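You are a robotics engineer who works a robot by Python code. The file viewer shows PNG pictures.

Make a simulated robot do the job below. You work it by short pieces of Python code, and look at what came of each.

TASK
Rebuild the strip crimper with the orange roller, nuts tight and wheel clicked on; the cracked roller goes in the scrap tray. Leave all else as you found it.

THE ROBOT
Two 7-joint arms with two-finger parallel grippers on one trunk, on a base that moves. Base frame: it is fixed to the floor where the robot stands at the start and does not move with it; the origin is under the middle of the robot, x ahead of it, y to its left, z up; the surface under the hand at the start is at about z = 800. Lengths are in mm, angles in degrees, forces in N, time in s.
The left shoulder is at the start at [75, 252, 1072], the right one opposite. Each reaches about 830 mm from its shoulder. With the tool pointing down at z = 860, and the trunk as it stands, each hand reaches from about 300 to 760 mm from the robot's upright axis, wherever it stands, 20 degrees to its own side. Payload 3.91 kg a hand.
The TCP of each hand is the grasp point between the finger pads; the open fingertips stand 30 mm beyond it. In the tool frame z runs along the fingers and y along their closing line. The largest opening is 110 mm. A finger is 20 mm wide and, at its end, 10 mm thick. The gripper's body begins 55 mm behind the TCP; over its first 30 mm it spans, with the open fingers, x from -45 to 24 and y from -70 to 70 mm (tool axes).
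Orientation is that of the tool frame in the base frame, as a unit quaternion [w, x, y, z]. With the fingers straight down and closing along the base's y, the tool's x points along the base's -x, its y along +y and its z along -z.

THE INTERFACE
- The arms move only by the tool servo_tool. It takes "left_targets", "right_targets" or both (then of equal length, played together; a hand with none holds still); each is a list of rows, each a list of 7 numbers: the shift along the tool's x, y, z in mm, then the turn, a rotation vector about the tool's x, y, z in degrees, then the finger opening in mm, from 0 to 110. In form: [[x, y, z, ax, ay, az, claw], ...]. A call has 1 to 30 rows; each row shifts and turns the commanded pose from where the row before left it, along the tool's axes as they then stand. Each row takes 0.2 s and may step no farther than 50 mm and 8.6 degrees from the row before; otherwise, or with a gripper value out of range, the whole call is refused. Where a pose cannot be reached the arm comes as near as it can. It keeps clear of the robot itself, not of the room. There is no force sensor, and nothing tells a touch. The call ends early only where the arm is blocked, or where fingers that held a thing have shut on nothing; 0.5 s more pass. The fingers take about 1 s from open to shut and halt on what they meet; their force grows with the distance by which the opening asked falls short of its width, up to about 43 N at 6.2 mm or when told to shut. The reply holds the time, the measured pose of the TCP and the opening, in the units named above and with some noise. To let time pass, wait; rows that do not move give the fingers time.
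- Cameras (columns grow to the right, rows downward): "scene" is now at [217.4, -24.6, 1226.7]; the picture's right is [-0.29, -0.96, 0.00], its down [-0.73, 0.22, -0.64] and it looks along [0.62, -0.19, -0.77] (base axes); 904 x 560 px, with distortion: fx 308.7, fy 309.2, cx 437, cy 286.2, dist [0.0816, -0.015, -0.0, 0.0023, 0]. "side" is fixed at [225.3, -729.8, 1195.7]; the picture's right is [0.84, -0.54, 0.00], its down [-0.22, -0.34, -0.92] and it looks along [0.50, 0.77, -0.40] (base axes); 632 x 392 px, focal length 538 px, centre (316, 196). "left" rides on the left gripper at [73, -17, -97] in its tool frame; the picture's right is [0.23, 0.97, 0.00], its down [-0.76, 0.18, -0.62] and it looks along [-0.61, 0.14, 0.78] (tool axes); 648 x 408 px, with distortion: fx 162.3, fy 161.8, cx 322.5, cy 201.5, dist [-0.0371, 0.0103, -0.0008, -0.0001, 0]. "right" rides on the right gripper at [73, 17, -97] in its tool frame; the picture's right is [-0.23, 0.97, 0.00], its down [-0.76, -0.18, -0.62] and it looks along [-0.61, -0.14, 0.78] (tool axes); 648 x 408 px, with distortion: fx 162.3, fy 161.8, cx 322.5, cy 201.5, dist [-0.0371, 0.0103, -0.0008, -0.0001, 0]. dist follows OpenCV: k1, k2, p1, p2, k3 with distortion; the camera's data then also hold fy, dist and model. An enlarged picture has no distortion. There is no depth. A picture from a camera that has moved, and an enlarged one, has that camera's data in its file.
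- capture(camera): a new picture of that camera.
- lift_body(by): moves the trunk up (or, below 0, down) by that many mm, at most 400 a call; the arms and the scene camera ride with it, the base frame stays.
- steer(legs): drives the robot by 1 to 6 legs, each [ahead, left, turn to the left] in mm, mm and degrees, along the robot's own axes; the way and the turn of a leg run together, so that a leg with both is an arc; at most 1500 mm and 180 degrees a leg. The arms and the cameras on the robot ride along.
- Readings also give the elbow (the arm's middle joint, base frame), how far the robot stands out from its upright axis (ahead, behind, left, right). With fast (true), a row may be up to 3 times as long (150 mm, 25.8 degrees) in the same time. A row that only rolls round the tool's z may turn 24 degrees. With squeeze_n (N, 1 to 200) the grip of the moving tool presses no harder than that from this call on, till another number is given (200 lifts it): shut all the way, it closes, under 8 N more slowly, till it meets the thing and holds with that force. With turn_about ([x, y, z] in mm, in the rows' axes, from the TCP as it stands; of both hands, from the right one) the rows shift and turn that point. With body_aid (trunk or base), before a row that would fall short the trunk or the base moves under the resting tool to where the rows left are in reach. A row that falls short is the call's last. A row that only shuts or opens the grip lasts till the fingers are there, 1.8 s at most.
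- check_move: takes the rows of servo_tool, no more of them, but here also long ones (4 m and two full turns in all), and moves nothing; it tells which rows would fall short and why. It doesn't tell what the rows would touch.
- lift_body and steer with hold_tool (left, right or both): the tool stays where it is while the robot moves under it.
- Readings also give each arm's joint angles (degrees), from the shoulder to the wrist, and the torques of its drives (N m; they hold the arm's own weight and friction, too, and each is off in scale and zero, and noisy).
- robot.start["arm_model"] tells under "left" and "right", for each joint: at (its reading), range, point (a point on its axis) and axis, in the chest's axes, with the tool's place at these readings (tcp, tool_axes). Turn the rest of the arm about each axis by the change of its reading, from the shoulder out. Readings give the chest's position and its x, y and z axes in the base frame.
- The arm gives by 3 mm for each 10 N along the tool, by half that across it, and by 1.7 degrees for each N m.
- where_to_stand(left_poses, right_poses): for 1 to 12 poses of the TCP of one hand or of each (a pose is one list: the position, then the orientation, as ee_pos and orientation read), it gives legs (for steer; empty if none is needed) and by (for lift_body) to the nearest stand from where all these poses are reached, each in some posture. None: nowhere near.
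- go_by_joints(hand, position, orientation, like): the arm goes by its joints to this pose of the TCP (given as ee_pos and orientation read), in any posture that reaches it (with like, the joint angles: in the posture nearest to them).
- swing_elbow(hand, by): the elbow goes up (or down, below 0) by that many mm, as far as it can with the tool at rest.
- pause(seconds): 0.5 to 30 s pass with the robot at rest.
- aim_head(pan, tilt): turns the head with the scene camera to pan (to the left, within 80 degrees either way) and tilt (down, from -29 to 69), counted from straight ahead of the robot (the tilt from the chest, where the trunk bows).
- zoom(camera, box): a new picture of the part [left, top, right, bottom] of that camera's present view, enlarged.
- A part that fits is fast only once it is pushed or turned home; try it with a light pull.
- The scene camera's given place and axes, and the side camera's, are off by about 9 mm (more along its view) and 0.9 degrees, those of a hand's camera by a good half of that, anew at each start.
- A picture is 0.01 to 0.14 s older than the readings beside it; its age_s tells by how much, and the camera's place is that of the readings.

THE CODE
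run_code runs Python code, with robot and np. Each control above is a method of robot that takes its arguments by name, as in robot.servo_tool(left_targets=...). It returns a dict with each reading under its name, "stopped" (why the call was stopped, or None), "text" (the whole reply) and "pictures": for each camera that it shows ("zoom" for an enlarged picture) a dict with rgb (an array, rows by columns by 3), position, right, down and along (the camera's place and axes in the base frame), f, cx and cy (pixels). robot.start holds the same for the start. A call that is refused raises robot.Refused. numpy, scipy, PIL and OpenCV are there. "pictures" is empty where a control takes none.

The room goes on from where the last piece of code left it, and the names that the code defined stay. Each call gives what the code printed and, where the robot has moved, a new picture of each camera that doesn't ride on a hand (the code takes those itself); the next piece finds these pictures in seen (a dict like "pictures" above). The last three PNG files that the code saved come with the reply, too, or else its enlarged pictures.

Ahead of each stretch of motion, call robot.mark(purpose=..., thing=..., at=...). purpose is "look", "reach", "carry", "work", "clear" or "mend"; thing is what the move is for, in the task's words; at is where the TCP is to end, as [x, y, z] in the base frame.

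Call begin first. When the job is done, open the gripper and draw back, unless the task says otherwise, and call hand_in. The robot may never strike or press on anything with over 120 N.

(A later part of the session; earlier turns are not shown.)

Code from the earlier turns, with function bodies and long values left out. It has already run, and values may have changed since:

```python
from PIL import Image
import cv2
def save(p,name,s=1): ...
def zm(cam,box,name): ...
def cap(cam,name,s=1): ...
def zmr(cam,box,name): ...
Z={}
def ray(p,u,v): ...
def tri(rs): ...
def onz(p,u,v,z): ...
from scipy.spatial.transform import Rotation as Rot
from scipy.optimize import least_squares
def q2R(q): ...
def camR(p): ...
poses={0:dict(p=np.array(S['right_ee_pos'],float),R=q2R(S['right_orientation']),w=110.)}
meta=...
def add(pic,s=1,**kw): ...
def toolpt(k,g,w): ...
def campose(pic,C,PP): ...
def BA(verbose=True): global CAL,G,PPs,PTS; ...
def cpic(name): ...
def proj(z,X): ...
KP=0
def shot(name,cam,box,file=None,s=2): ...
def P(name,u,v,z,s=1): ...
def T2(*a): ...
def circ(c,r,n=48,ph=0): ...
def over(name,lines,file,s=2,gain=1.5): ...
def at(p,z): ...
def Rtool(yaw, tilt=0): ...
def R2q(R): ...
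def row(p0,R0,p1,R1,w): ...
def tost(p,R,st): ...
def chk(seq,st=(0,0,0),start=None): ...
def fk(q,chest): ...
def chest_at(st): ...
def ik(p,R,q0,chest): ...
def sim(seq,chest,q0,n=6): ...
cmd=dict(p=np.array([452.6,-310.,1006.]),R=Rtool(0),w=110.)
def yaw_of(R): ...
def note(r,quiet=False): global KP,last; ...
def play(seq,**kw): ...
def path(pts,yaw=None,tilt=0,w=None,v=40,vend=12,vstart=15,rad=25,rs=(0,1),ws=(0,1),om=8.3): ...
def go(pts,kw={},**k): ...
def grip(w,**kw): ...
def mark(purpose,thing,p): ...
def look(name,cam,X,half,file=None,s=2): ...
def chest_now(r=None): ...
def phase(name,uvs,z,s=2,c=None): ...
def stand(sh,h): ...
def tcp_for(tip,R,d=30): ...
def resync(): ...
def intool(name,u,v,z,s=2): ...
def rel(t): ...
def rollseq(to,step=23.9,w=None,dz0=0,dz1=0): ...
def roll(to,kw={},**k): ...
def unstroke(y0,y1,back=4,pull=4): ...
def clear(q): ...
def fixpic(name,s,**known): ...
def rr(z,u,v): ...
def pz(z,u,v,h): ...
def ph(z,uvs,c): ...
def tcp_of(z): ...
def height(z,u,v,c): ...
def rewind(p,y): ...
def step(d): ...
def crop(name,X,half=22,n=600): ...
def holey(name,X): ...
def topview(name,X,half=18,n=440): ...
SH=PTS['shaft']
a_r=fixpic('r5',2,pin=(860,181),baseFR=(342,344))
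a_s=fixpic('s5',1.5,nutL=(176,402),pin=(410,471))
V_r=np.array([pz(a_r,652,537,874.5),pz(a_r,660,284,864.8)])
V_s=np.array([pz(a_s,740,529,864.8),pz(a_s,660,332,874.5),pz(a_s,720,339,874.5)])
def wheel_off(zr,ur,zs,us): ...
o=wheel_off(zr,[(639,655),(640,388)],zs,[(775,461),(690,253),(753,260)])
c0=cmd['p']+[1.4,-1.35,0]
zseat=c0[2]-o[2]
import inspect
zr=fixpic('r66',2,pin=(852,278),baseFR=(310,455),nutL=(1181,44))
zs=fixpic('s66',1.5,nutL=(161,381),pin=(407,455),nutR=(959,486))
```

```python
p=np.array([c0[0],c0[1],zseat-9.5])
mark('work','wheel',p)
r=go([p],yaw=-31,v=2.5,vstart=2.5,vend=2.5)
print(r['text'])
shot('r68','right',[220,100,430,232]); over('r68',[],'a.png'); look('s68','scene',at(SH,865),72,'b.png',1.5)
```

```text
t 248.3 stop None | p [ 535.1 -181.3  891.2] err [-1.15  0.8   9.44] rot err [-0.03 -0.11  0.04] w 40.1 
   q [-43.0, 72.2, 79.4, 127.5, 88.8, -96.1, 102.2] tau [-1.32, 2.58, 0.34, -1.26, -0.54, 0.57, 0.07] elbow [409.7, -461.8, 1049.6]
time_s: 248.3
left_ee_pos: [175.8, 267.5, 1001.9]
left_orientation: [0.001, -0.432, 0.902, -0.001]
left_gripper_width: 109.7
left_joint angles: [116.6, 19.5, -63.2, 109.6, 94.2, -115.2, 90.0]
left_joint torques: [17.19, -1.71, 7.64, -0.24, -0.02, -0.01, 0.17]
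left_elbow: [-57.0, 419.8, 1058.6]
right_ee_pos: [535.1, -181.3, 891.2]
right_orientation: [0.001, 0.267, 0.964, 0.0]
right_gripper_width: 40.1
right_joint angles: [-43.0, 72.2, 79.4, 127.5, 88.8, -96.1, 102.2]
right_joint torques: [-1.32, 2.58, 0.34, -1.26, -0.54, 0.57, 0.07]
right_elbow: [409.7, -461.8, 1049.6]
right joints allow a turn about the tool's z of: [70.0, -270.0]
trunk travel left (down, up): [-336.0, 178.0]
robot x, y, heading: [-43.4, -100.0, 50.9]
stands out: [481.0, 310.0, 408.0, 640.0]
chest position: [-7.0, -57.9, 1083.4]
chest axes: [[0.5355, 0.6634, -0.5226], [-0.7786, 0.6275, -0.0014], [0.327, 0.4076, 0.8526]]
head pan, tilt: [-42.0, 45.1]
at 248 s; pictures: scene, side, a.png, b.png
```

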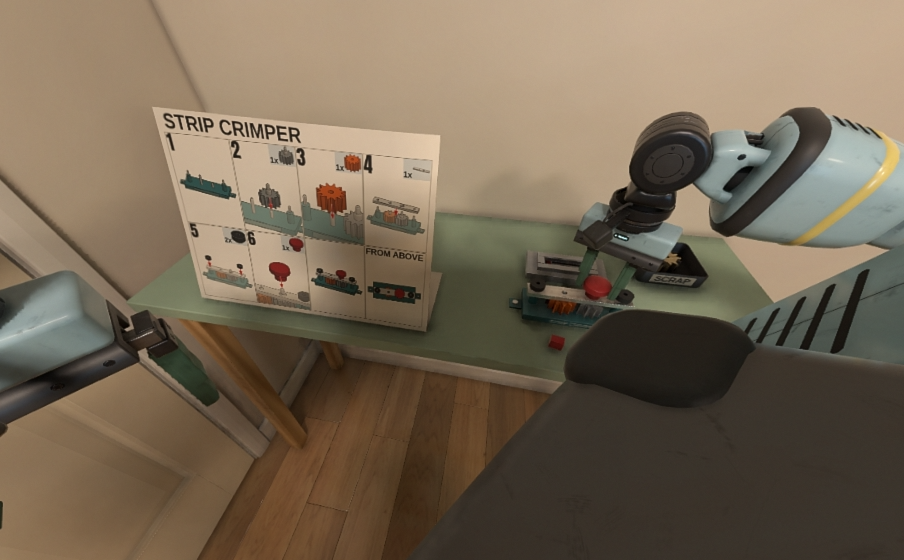

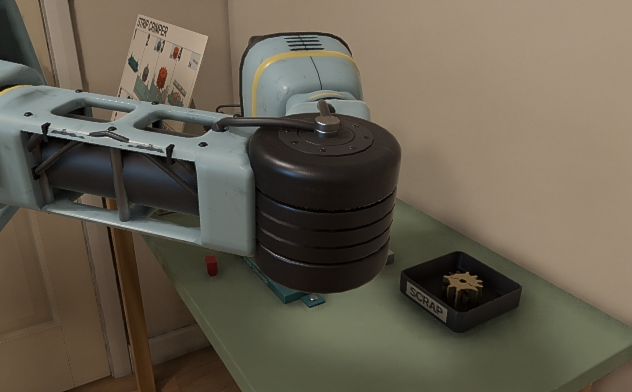

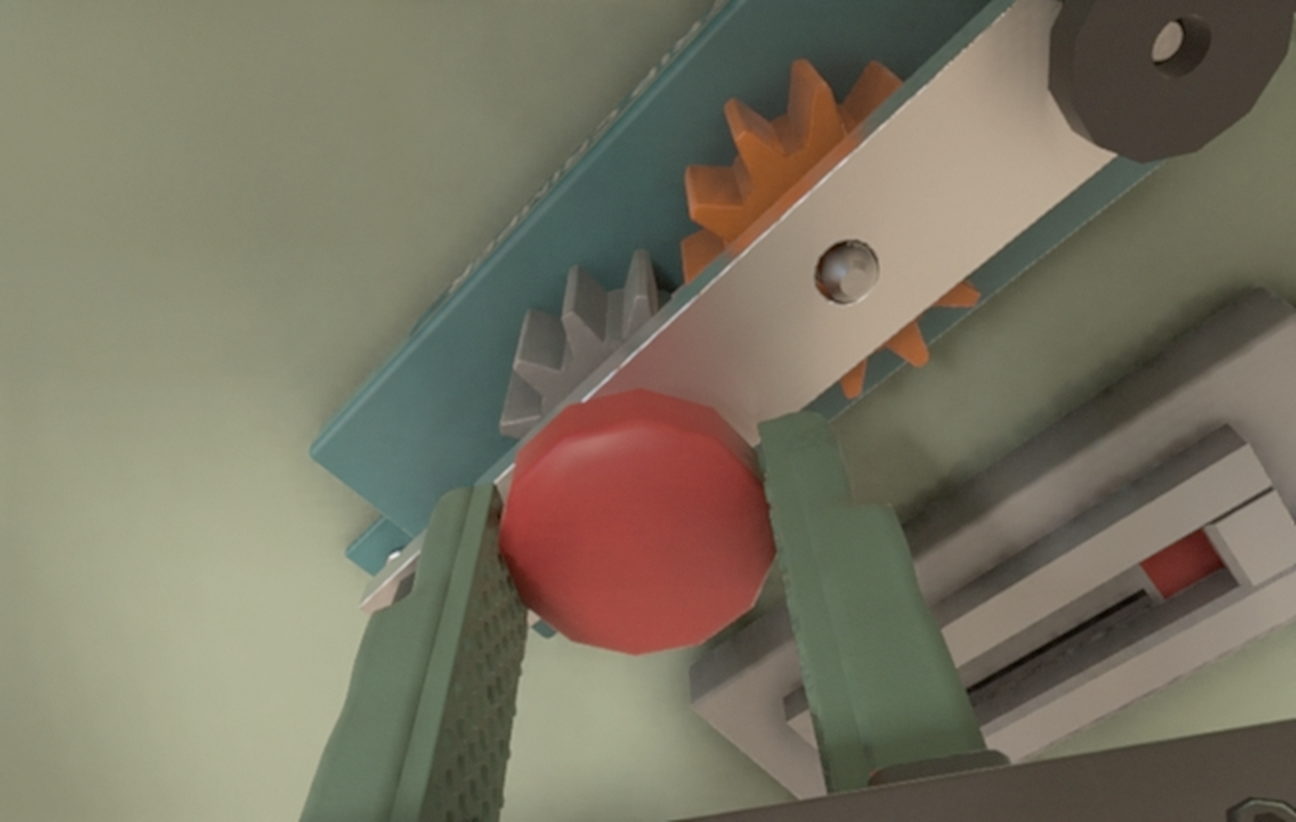

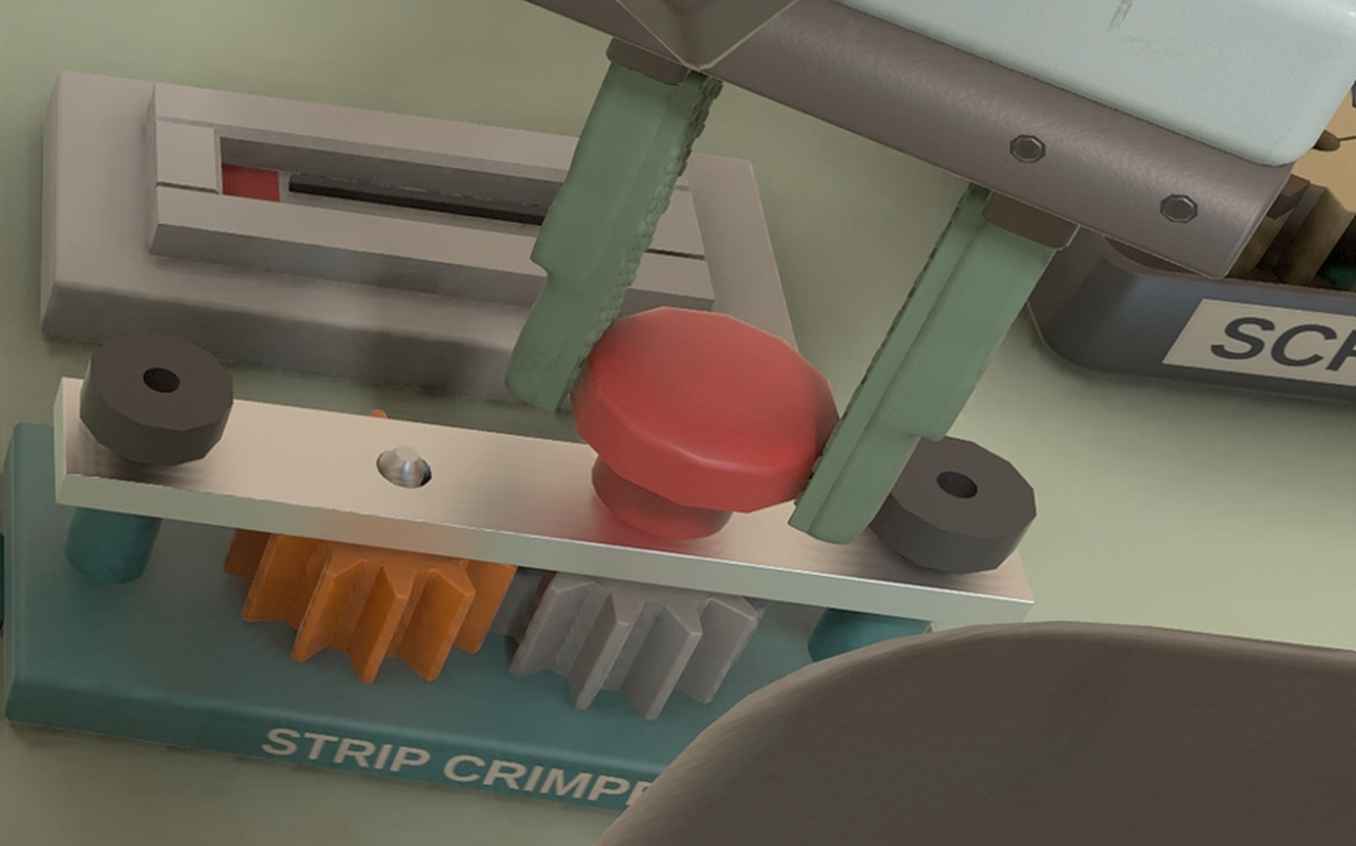

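```python
p=np.array([c0[0]-.5,c0[1]+.3,zseat+3.5])
mark('work','wheel',p)
r=go([p],yaw=-31,v=4,vstart=4,vend=2)
shot('r69','right',[220,100,430,232]); over('r69',[],'a.png'); look('s69','scene',at(SH,865),72,'b.png',1.5)
print(np.mean([robot.capture(camera='side').get('right_ee_pos',[0,0,0]) for i in range(4)],axis=0))
```

```text
t 249.3 stop None | p [ 535.9 -182.4  893.7] err [ 0.15 -0.6  -1.06] rot err [ 0.11 -0.03 -0.07] w 40.1 
   q [-42.6, 72.0, 79.5, 127.9, 89.1, -96.5, 102.4] tau [4.25, 4.06, 8.04, -0.05, -0.02, -0.3, 0.2] elbow [408.8, -463.0, 1047.5]
[0. 0. 0.]
at 249 s; pictures: scene, side, a.png, b.png
```

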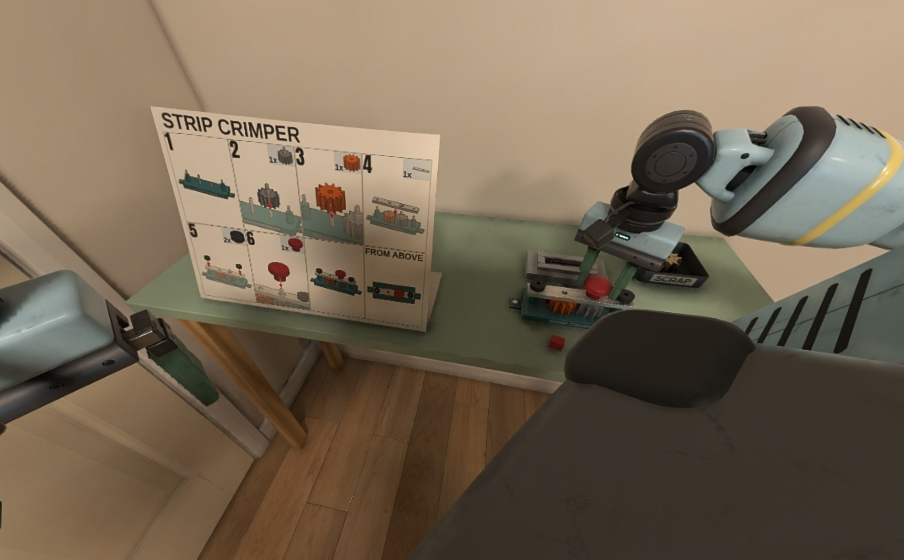

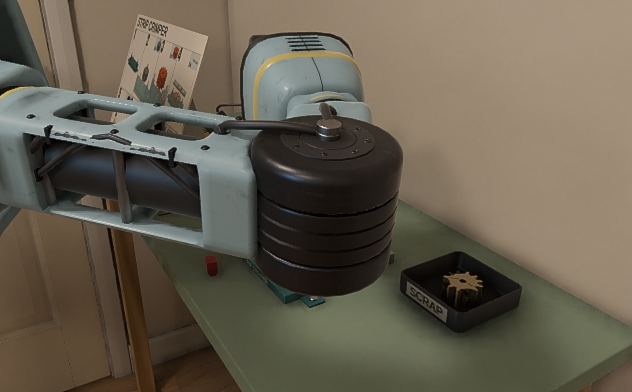

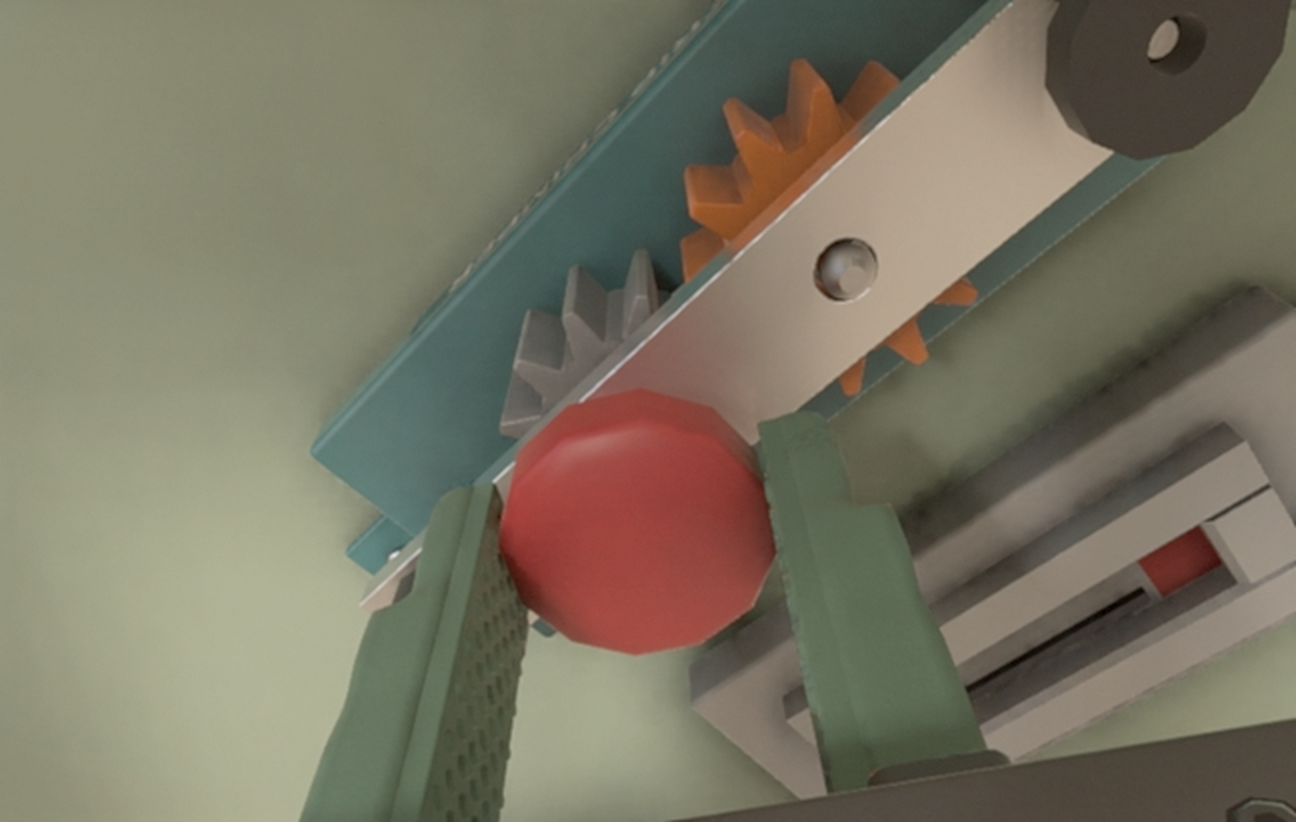

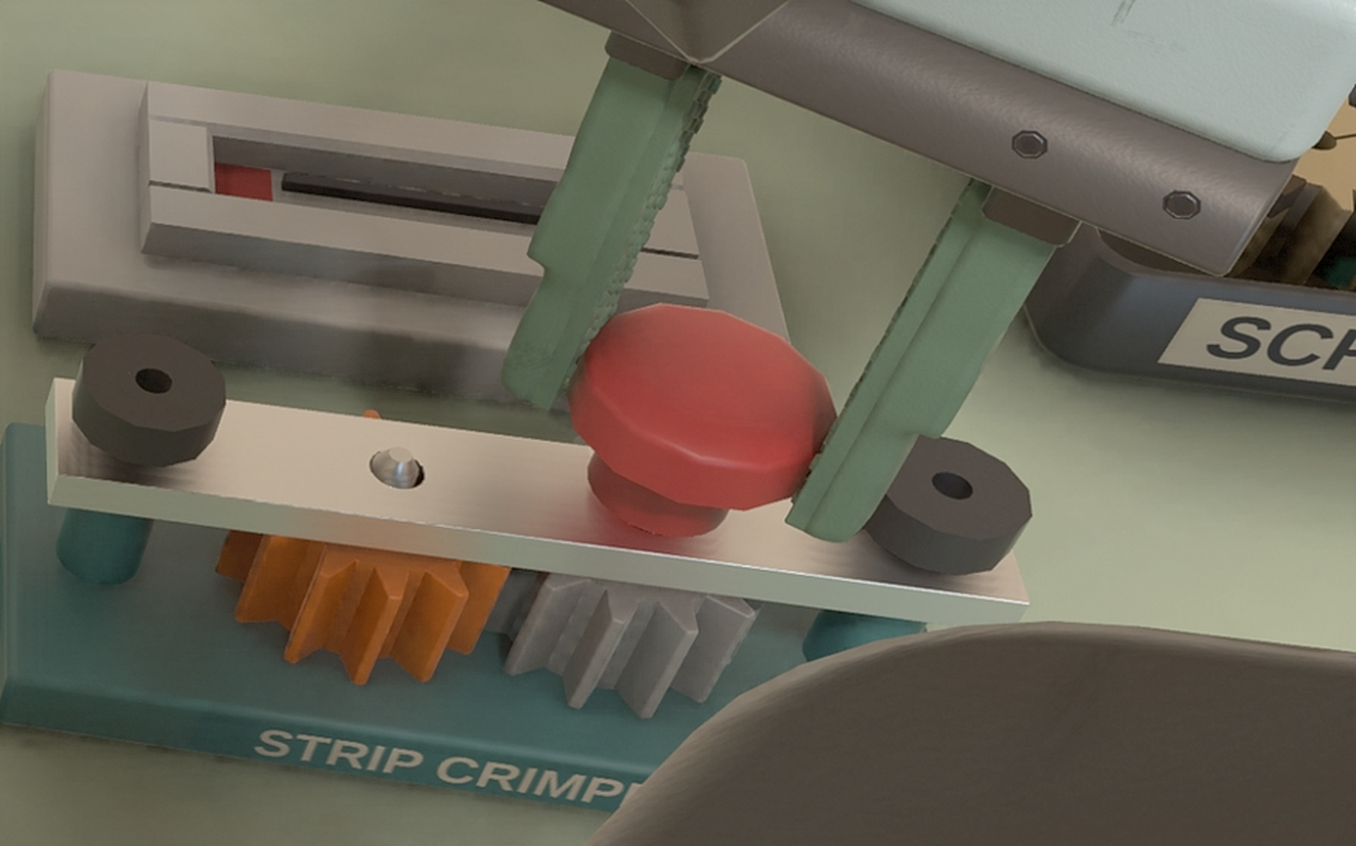

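```python
def shift(a,b,box,m=10):
    A=cv2.cvtColor(Z[a]['rgb'],cv2.COLOR_RGB2GRAY).astype(np.float32);B=cv2.cvtColor(Z[b]['rgb'],cv2.COLOR_RGB2GRAY).astype(np.float32)
    x0,y0,x1,y1=[int(v/1.5) for v in box]
    T=cv2.resize(A[y0:y1,x0:x1],None,fx=6,fy=6,interpolation=cv2.INTER_CUBIC);S=cv2.resize(B[y0-m:y1+m,x0-m:x1+m],None,fx=6,fy=6,interpolation=cv2.INTER_CUBIC)
    M=cv2.matchTemplate(S,T,cv2.TM_CCOEFF_NORMED);_,v,_,l=cv2.minMaxLoc(M);return np.array(l)/6-m,round(v,3)
for k,b in dict(nutL=(90,340,235,470),pin=(370,440,440,495),nutR=(930,460,1040,575),orange=(280,600,480,695),grey=(520,630,720,722),text=(260,725,600,790),wheeltop=(650,295,790,350),wheellow=(620,470,770,545)).items():
    print(k,shift('s68','s69',b),shift('s67','s69',b))
print(type(poses), KP)
for k in list(range(KP-8,KP+1)):
    try:
        P=poses[k]; print(k,{a:P[a] for a in P if 'right_ee_pos' in a or 'right_joint torques' in a} if isinstance(P,dict) else P)
    except Exception as e: print(k,e)
```

```text
nutL (array([-5. ,  0.5]), 0.998) (array([-5.17,  0.  ]), 0.998)
pin (array([-4.5 ,  0.67]), 0.985) (array([-4.83,  0.17]), 0.991)
nutR (array([-2.83,  0.67]), 0.999) (array([-4.  ,  0.17]), 0.999)
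orange (array([-4.67,  1.  ]), 0.974) (array([-5.  ,  0.33]), 0.978)
grey (array([-3.33, -1.  ]), 0.967) (array([-4.17, -1.33]), 0.972)
text (array([-4.5 ,  1.17]), 0.987) (array([-5. ,  0.5]), 0.99)
wheeltop (array([-3.67, -2.  ]), 0.886) (array([-4.83, -2.17]), 0.887)
wheellow (array([-2.33, -1.67]), 0.998) (array([-3.83, -2.17]), 0.998)
<class 'dict'> 144
136 {}
137 {}
138 {}
139 {}
140 {}
141 {}
142 {}
143 {}
144 {}
at 249 s; pictures: none, as the robot has not moved
```

```python
for k in range(KP-8,KP+1):
    P=poses[k]; print(k,{a:np.round(P[a],2).tolist() for a in P if a in('p','tau','cp','w')})
print(poses[KP].keys()); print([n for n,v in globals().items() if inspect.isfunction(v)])
```

```text
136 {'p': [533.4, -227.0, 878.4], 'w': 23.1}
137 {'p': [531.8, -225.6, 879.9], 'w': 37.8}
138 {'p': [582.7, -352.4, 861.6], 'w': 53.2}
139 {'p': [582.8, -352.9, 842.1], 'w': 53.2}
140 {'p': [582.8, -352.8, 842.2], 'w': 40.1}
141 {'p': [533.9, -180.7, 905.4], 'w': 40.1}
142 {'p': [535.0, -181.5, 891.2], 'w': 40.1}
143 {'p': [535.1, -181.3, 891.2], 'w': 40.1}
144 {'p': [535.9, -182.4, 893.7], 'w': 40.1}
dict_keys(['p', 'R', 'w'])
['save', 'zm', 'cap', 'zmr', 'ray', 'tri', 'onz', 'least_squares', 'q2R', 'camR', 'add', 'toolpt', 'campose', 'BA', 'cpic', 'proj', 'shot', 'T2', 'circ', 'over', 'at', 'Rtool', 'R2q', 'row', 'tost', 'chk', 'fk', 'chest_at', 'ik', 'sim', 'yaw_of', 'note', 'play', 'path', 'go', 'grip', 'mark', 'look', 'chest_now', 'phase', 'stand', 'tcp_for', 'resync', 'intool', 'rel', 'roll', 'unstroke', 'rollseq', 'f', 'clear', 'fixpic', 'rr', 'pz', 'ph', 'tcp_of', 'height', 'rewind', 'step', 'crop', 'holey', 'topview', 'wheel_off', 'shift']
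at 249 s; pictures: none, as the robot has not moved
```

```python
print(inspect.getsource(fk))
q=np.array([-42.8,72.1,79.45,127.7,88.95,-96.3,102.3]); C=np.array([[0.5355, 0.6634, -0.5226], [-0.7786, 0.6275, -0.0014], [0.327, 0.4076, 0.8526]]).T
o=fk(q); print([np.shape(x) for x in o])
J=np.zeros((6,7))
for i in range(7):
    d=np.zeros(7); d[i]=.01; a=fk(q+d); J[:3,i]=C@(a[0]-o[0])/np.radians(.01)/1000; J[3:,i]=C@Rot.from_matrix(a[1]@o[1].T).as_rotvec()/np.radians(.01)
print(J[:3])
dt=np.array([4.25, 4.06, 8.04, -0.05, -0.02, -0.3, 0.2])-np.array([-1.32, 2.58, 0.34, -1.26, -0.54, 0.57, 0.07])
F=np.linalg.lstsq(J[:3].T,dt,rcond=None)[0]; print(F, dt-J[:3].T@F)
```

```text
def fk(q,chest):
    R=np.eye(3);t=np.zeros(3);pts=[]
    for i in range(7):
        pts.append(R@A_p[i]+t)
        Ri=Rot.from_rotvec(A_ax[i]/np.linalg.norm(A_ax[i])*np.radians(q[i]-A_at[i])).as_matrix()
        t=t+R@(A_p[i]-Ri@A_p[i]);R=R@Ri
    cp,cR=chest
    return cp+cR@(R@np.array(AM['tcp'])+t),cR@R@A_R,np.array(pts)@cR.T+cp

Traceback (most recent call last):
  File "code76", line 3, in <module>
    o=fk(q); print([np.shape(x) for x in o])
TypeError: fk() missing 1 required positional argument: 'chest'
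at 249 s; pictures: none, as the robot has not moved
```

```python
ch=(np.array([-7.0,-57.9,1083.4]),C)
o=fk(q,ch); print(o[0])
J=np.zeros((3,7))
for i in range(7):
    d=np.zeros(7); d[i]=.01; a=fk(q+d,ch); J[:,i]=(a[0]-o[0])/np.radians(.01)/1000
print(J)
dt=np.array([4.25, 4.06, 8.04, -0.05, -0.02, -0.3, 0.2])-np.array([-1.32, 2.58, 0.34, -1.26, -0.54, 0.57, 0.07])
F=np.linalg.lstsq(J.T,dt,rcond=None)[0]; print(F, dt-J.T@F)
```

```text
[ 536.09 -181.76  891.95]
[[ 0.11  0.02  0.15 -0.26 -0.18  0.06 -0.  ]
 [ 0.14  0.29  0.07  0.12  0.06  0.18 -0.  ]
 [ 0.23  0.07  0.29  0.01 -0.    0.   -0.  ]]
[-4.5  -2.1  29.04] [-0.22  0.23  0.12  0.04 -0.15 -0.23  0.13]
at 249 s; pictures: none, as the robot has not moved
```

```python
for k in list(Z)[:45]:
    if k in meta:
        kp=meta[k][1]
        try:
            z=cpic(k); uv=proj(z,np.array([at(SH,865)]))[0]
            print(k,meta[k],np.round(z['position']),round(z['f']),np.round(uv), np.round(poses[kp]['p']) if kp in poses else None)
        except Exception as e: print(k,meta[k],e)
z=cpic('s68');print(z['position'],z['f'])
```

```text
s1 ('scene', 0) [ 215.  -20. 1220.] 2058 [557. 158.] [ 452. -309. 1006.]
d1 ('side', 0) [ 229. -733. 1195.] 1885 [324. 110.] [ 452. -309. 1006.]
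r1 ('right', 0) [ 373. -291. 1110.] 792 [290. 289.] [ 452. -309. 1006.]
l1 ('left', 0) [ 356.   45. 1099.] 771 [230. 285.] [ 452. -309. 1006.]
rf ('right', 0) [ 373. -291. 1110.] 345 [464.  99.] [ 452. -309. 1006.]
df ('side', 0) [ 229. -733. 1195.] 1508 [328. 368.] [ 452. -309. 1006.]
sf ('scene', 0) [ 215.  -20. 1220.] 1480 [-265.  621.] [ 452. -309. 1006.]
s2 ('scene', 0) [ 215.  -20. 1220.] 606 [471. 231.] [ 452. -309. 1006.]
r2 ('right', 0) [ 373. -291. 1110.] 1269 [-626. -145.] [ 452. -309. 1006.]
d2 ('side', 0) [ 229. -733. 1195.] 538 [284. 231.] [ 452. -309. 1006.]
_t ('scene', 144) [ 127.   20. 1229.] 309 [593. 288.] [ 536. -182.  894.]
r3 ('right', 1) [ 475. -127. 1050.] 318 [299. 243.] [ 534. -184.  946.]
s3 ('scene', 1) [ 215.  -20. 1221.] 1875 [531. 272.] [ 534. -184.  946.]
d3 ('side', 1) [ 229. -733. 1195.] 1309 [295. 308.] [ 534. -184.  946.]
board ('scene', 5) [ 127.   20. 1227.] 758 [1162.  447.] [ 535. -181.  946.]
r4 ('right', 5) [ 475. -125. 1050.] 377 [296. 250.] [ 535. -181.  946.]
s4 ('scene', 5) [ 127.   20. 1227.] 1583 [480. 316.] [ 535. -181.  946.]
r5 ('right', 6) [ 476. -124.  995.] 468 [325. 201.] [ 534. -180.  892.]
s5 ('scene', 6) [ 127.   20. 1229.] 1892 [459. 297.] [ 534. -180.  892.]
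d5 ('side', 6) [ 229. -733. 1195.] 2836 [318. 214.] [ 534. -180.  892.]
r6 ('right', 7) [ 476. -123.  995.] 744 [319. 195.] [ 534. -180.  892.]
r7 ('right', 8) [ 476. -125. 1034.] 744 [318. 113.] [ 534. -182.  930.]
s7 ('scene', 8) [ 127.   20. 1227.] 1892 [453. 309.] [ 534. -182.  930.]
r8 ('right', 9) [ 562. -271.  951.] 468 [  177. -6423.] [ 583. -349.  847.]
s8 ('scene', 9) [ 127.   20. 1228.] 1928 [-50. 215.] [ 583. -349.  847.]
d8 ('side', 9) [ 229. -733. 1195.] 2815 [-257. -233.] [ 583. -349.  847.]
r9 ('right', 12) [ 553. -149.  997.] 466 [300. 116.] [ 534. -228.  893.]
s9 ('scene', 12) [ 127.   20. 1228.] 1690 [196. 276.] [ 534. -228.  893.]
d9 ('side', 12) [ 229. -733. 1195.] 3094 [-314. -278.] [ 534. -228.  893.]
r10 ('right', 14) [ 554. -149.  983.] 743 [260. -12.] [ 534. -227.  880.]
s10 ('scene', 14) [ 127.   20. 1228.] 1902 [296. 245.] [ 534. -227.  880.]
r11 ('right', 15) [ 612. -204.  984.] 744 [ 85. 164.] [ 534. -226.  881.]
s11 ('scene', 15) [ 127.   20. 1227.] 1902 [298. 243.] [ 534. -226.  881.]
r12 ('right', 16) [ 611. -203.  985.] 744 [ 89. 160.] [ 534. -226.  881.]
s12 ('scene', 16) [ 128.   20. 1227.] 1902 [293. 243.] [ 534. -226.  881.]
r13 ('right', 21) [ 601. -181.  985.] 744 [106. 101.] [ 533. -226.  882.]
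s13 ('scene', 21) [ 128.   20. 1226.] 1902 [295. 242.] [ 533. -226.  882.]
r14 ('right', 26) [ 602. -182.  988.] 743 [112. 100.] [ 534. -226.  884.]
s14 ('scene', 26) [ 128.   20. 1227.] 1902 [295. 244.] [ 534. -226.  884.]
r15 ('right', 31) [ 602. -182.  987.] 744 [108.  88.] [ 534. -226.  883.]
s15 ('scene', 31) [ 128.   20. 1227.] 1902 [292. 244.] [ 534. -226.  883.]
r16 ('right', 35) [ 600. -182.  992.] 743 [115.  90.] [ 532. -226.  888.]
s16 ('scene', 35) [ 127.   20. 1230.] 1902 [298. 243.] [ 532. -226.  888.]
r17 ('right', 36) [ 625. -354.  938.] 743 [259. 724.] [ 581. -286.  834.]
r18 ('right', 37) [ 625. -354.  938.] 743 [261. 725.] [ 581. -286.  834.]
[ 125.01   19.98 1229.39] 1978.8
at 249 s; pictures: none, as the robot has not moved
```

```python
def warp_to(a,b):
    za,zb=cpic(a),cpic(b)
    K=lambda z:np.array([[z['f'],0,z['cx']],[0,z['f'],z['cy']],[0,0,1.]]); Rm=lambda z:np.array([z['right'],z['down'],z['along']])
    H=K(zb)@Rm(zb)@Rm(za).T@np.linalg.inv(K(za)); h,w=zb['rgb'].shape[:2]
    return cv2.warpPerspective(za['rgb'],H,(w,h),flags=cv2.INTER_CUBIC)
Z['_w']={'rgb':warp_to('s5','s67')}
for k,b in dict(barL=(40,440,110,520),pin=(370,440,440,495),barR=(980,570,1050,620),jig=(200,130,330,215),text=(260,725,600,790),hub=(600,500,740,550),wheeltop=(650,295,790,350),wheellow=(620,470,770,520)).items():
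    print(k,shift('s67','_w',b,m=12))
ims=[Image.fromarray(Z[n]['rgb'][190:490,230:700]).resize((1175,750),Image.LANCZOS) for n in('_w','s67')]
ims[0].save('a.png');ims[1].save('b.png')
```

```text
barL (array([-1.5 ,  0.17]), 0.971)
pin (array([-1.33,  1.  ]), 0.867)
barR (array([1.33, 2.5 ]), 0.931)
jig (array([-0.67,  2.33]), 0.996)
text (array([-0.5 ,  3.17]), 0.981)
hub (array([0.83, 1.67]), 0.957)
wheeltop (array([-0.67,  3.17]), 0.954)
wheellow (array([-1.33,  3.5 ]), 0.992)
at 249 s; pictures: a.png, b.png
```

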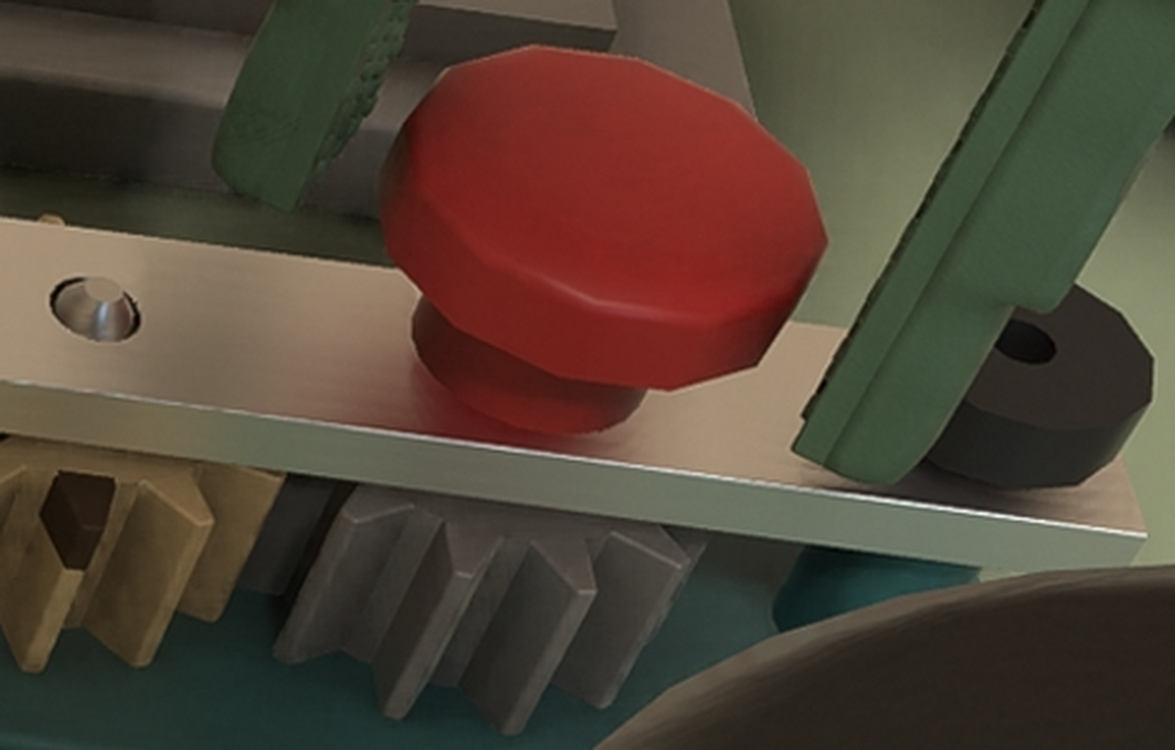

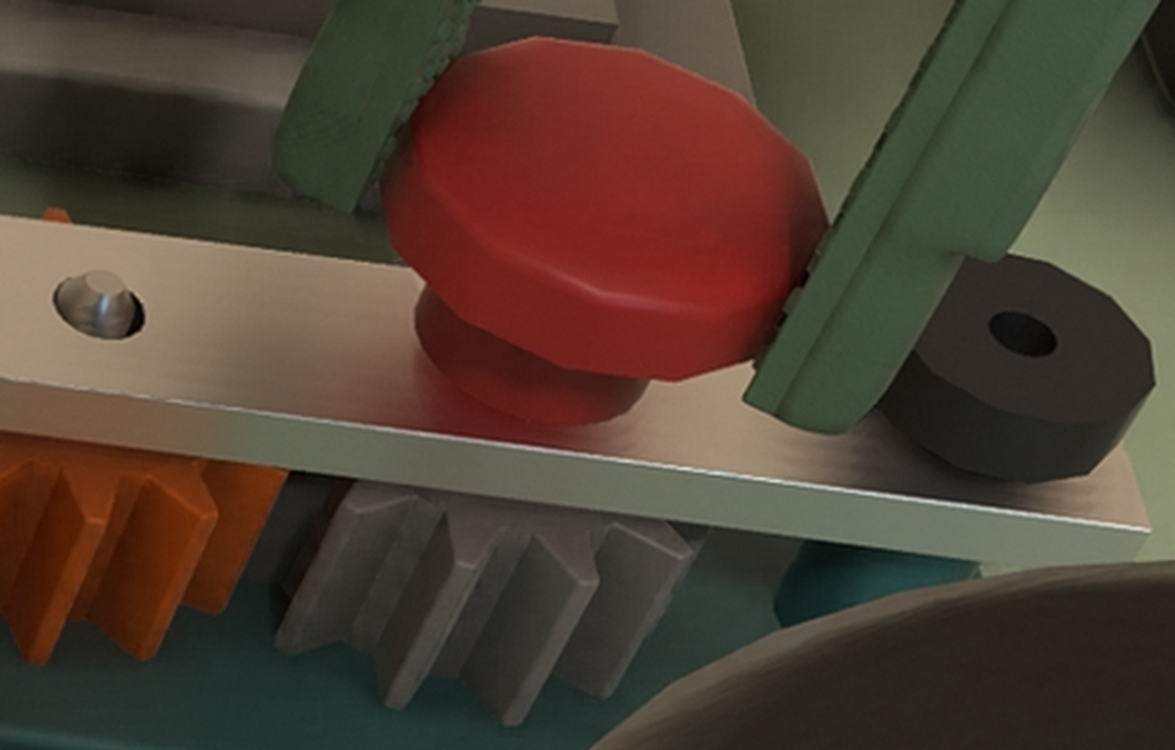

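```python
p=np.array([c0[0]-.5,c0[1]+.3,zseat-1.0])
mark('work','wheel',p)
go([p],yaw=-31,v=3,vstart=3,vend=2)
end=np.array([490,-270,1005.])
mark('clear','wheel',end)
cw=cmd['w']; cmd['w']=49
seq,_,_=path([at(p,950),end],yaw=-31,w=100,ws=(.25,1),rad=35,v=35,vstart=8); cmd['w']=cw
print(chk(seq,start=(cmd['p'],cmd['R'])))
```

```text
t 249.9 stop None | p [ 535.4 -181.1  891.8] err [-0.35  0.7   1.54] rot err [ 0.19 -0.17 -0.07] w 40.1 
   q [-42.6, 72.0, 79.2, 127.8, 88.8, -96.3, 102.3] tau [2.01, 3.84, 5.31, -0.67, -0.23, 0.15, 0.09] elbow [408.8, -463.0, 1047.5]
Traceback (most recent call last):
  File "code80", line 8, in <module>
    print(chk(seq,start=(cmd['p'],cmd['R'])))
          ~~~^^^^^^^^^^^^^^^^^^^^^^^^^^^^^^^
  File "code10", line 18, in chk
    for p,R in seq:
        ^^^
ValueError: too many values to unpack (expected 2)
at 250 s; pictures: scene, side
```

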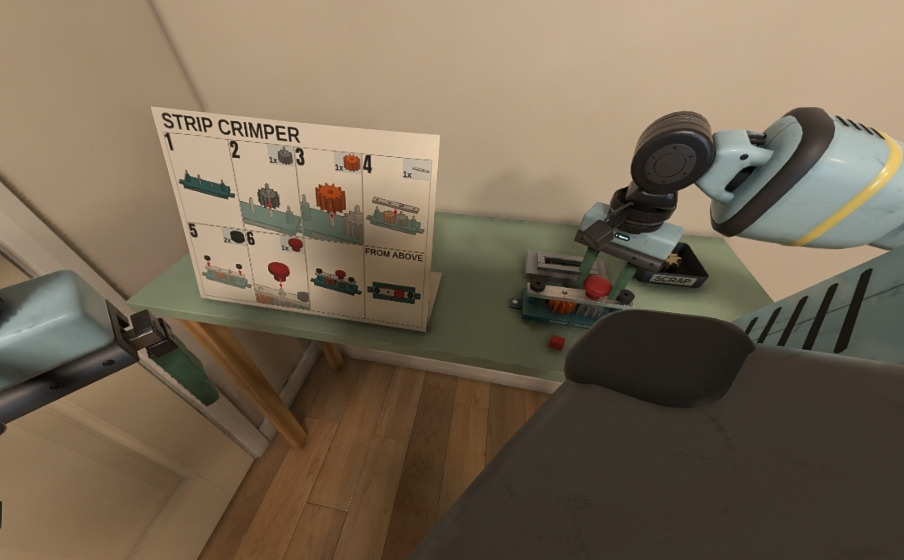

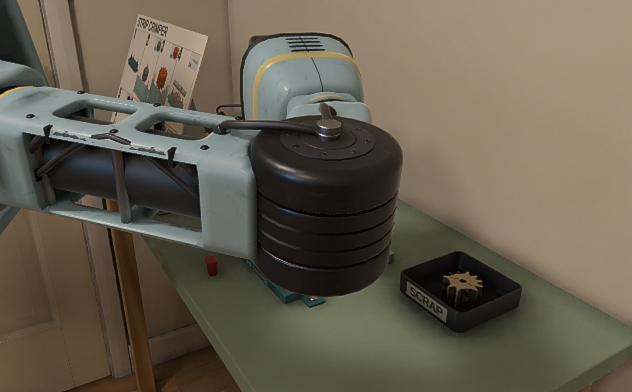

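```python
print(chk([(a,b) for a,b,c in seq],start=(cmd['p'],cmd['R'])))
for a,b,c in seq: print(a,c)
```

```text
{'stopped': None, 'text': 'every row is in reach', 'every row is in reach': '', 'pictures': {}}
[ 535.75 -181.8   903.49] 49.0
[ 535.43 -182.43  928.56] 49.0
[ 528.83 -195.14  955.57] 60.223300843845564
[ 516.91 -218.13  972.66] 72.87362451261936
[ 504.92 -241.23  987.06] 84.955776806666
[ 495.87 -258.69  997.95] 94.08603995474049
[ 490. -270. 1005.] 100.0
at 250 s; pictures: scene, side
```

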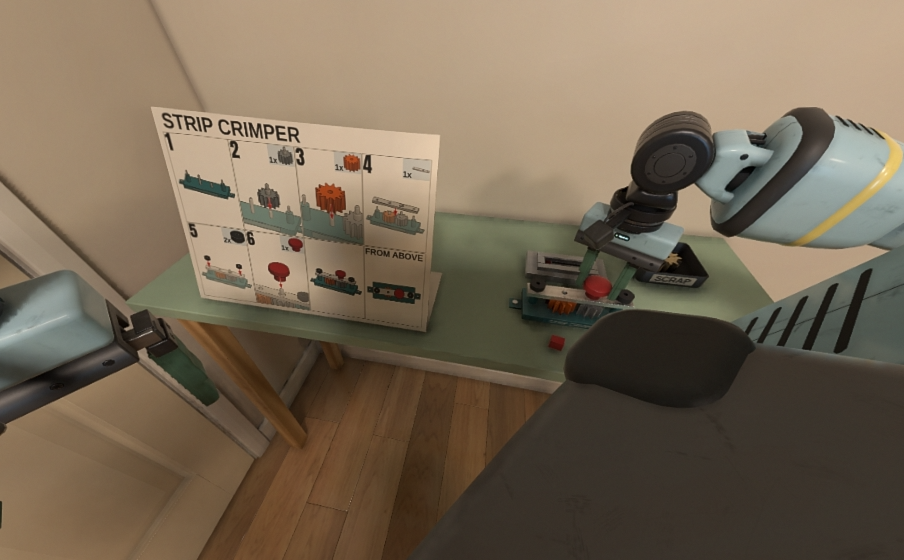

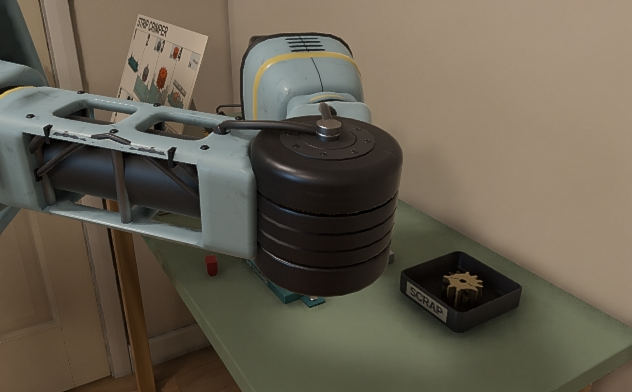

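```python
mark('clear','wheel',end)
r=grip(50)
assert r['right_gripper_width']>46, r['right_gripper_width']
r=go([at(p,950),end],yaw=-31,w=105,ws=(.25,1),rad=35,v=35,vstart=8)
look('s70','scene',at(PTS['pin'],840)+np.array([0,-22,0]),85,'a.png',1.5)
look('d70','side',at(SH,840),90,'b.png',2)
look('r70','right',at(SH,840)+np.array([0,22,0]),80,'c.png',2)
```

```text
t 250.5 stop None | p [ 535.6 -182.3  890.9] err [-0.15 -0.5   0.64] rot err [ 0.08 -0.14 -0.07] w 49.8 
   q [-42.6, 72.0, 79.0, 127.8, 88.7, -96.1, 102.4] tau [1.86, 2.66, 6.34, -0.17, -0.04, 0.14, 0.02] elbow [408.8, -463.0, 1047.5]
t 252.4 stop None | p [ 489.7 -269.4 1004.1] err [-0.3  0.6 -0.9] rot err [ 0.16 -0.28  0.04] w 105.5 
   q [-47.1, 59.4, 109.0, 131.0, 105.3, -115.2, 95.0] tau [-0.83, 1.94, 5.37, -1.82, -0.07, 0.02, 0.04] elbow [344.5, -505.1, 1054.7]
at 252 s; pictures: scene, side, a.png, b.png, c.png
```

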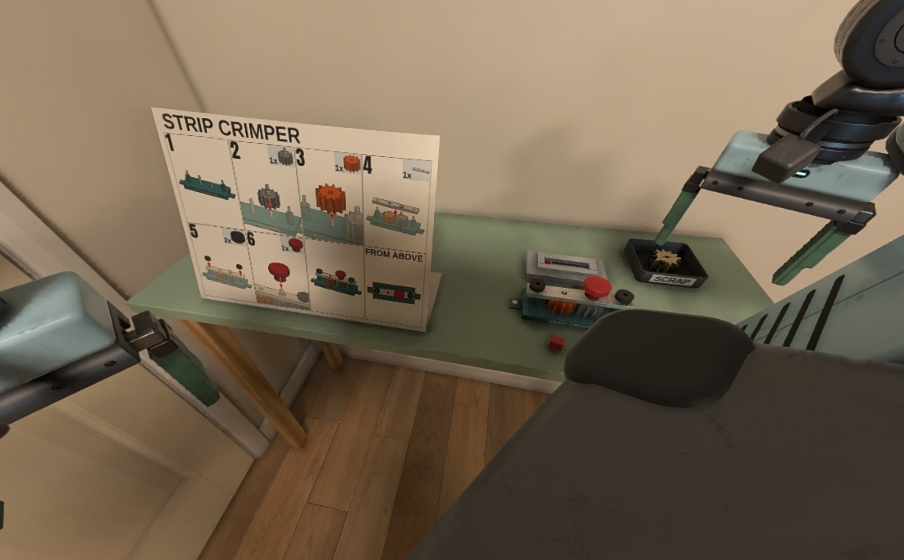

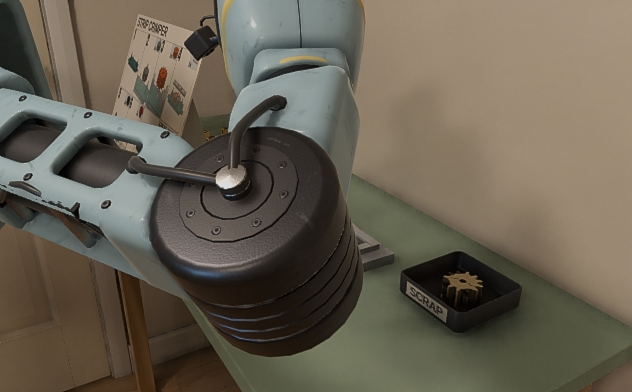

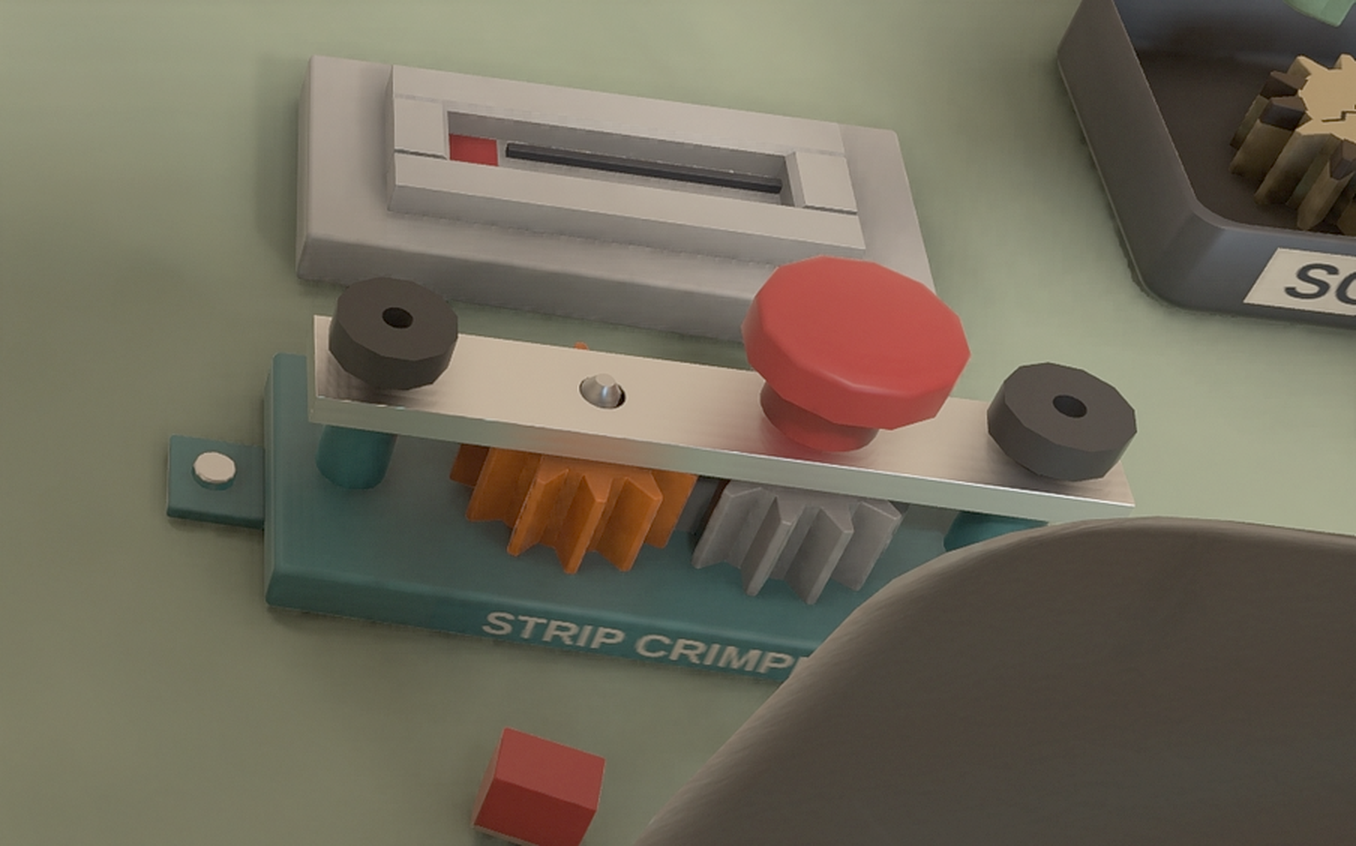

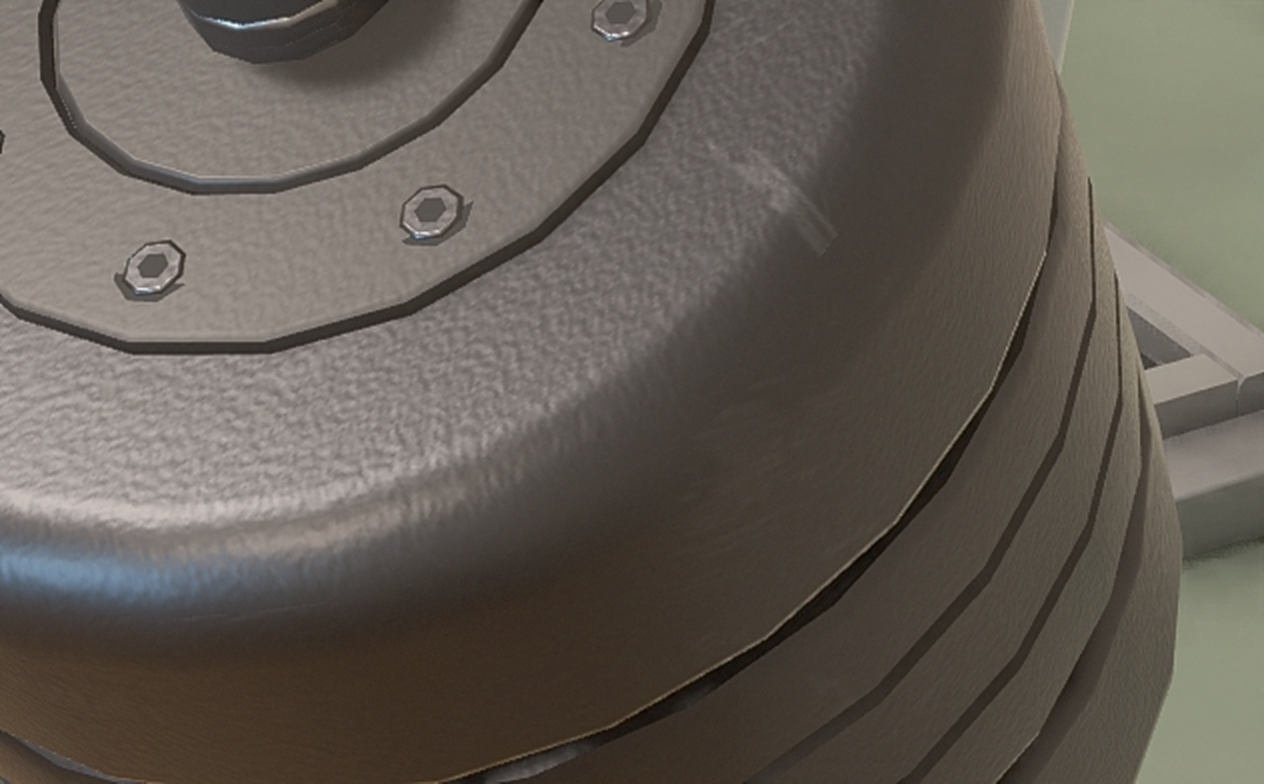

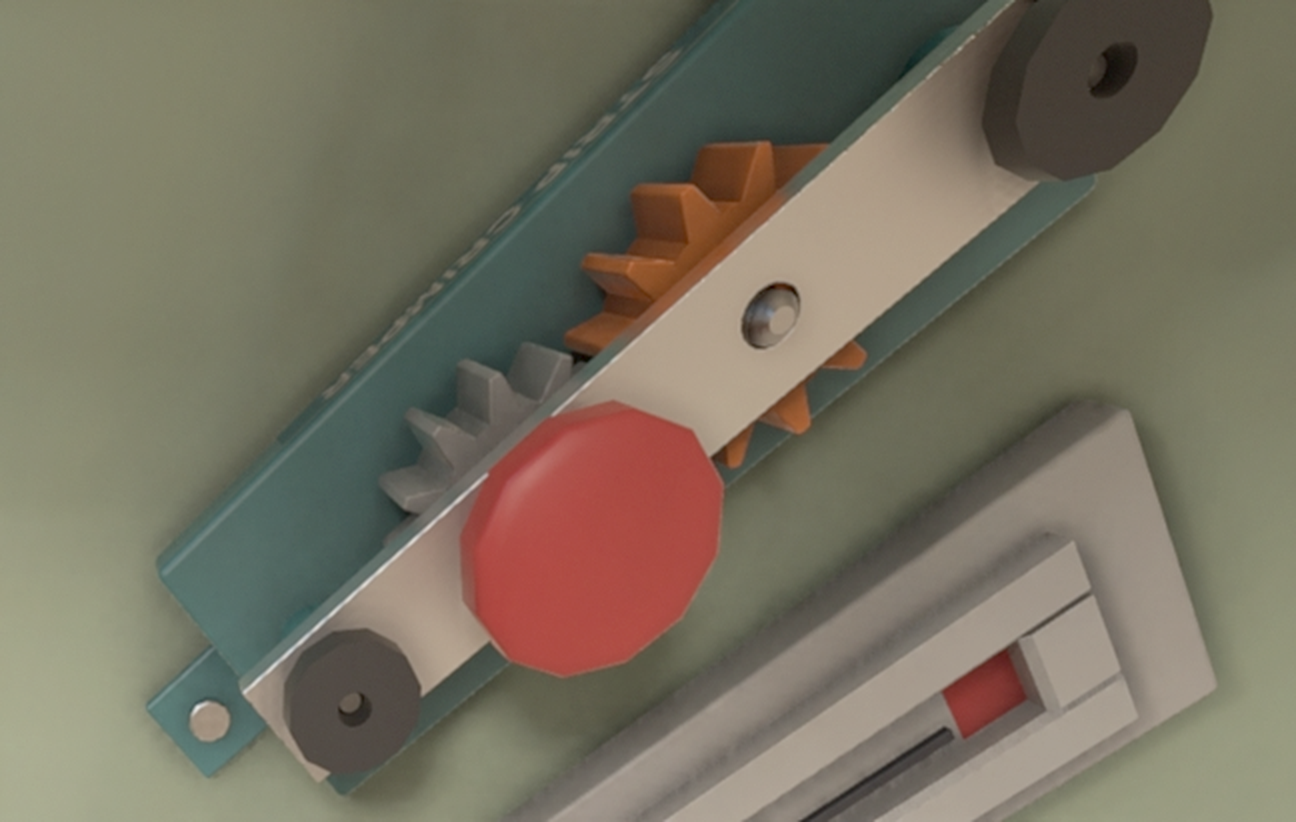

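Request:
hand_in()

```text
Handed in.
```

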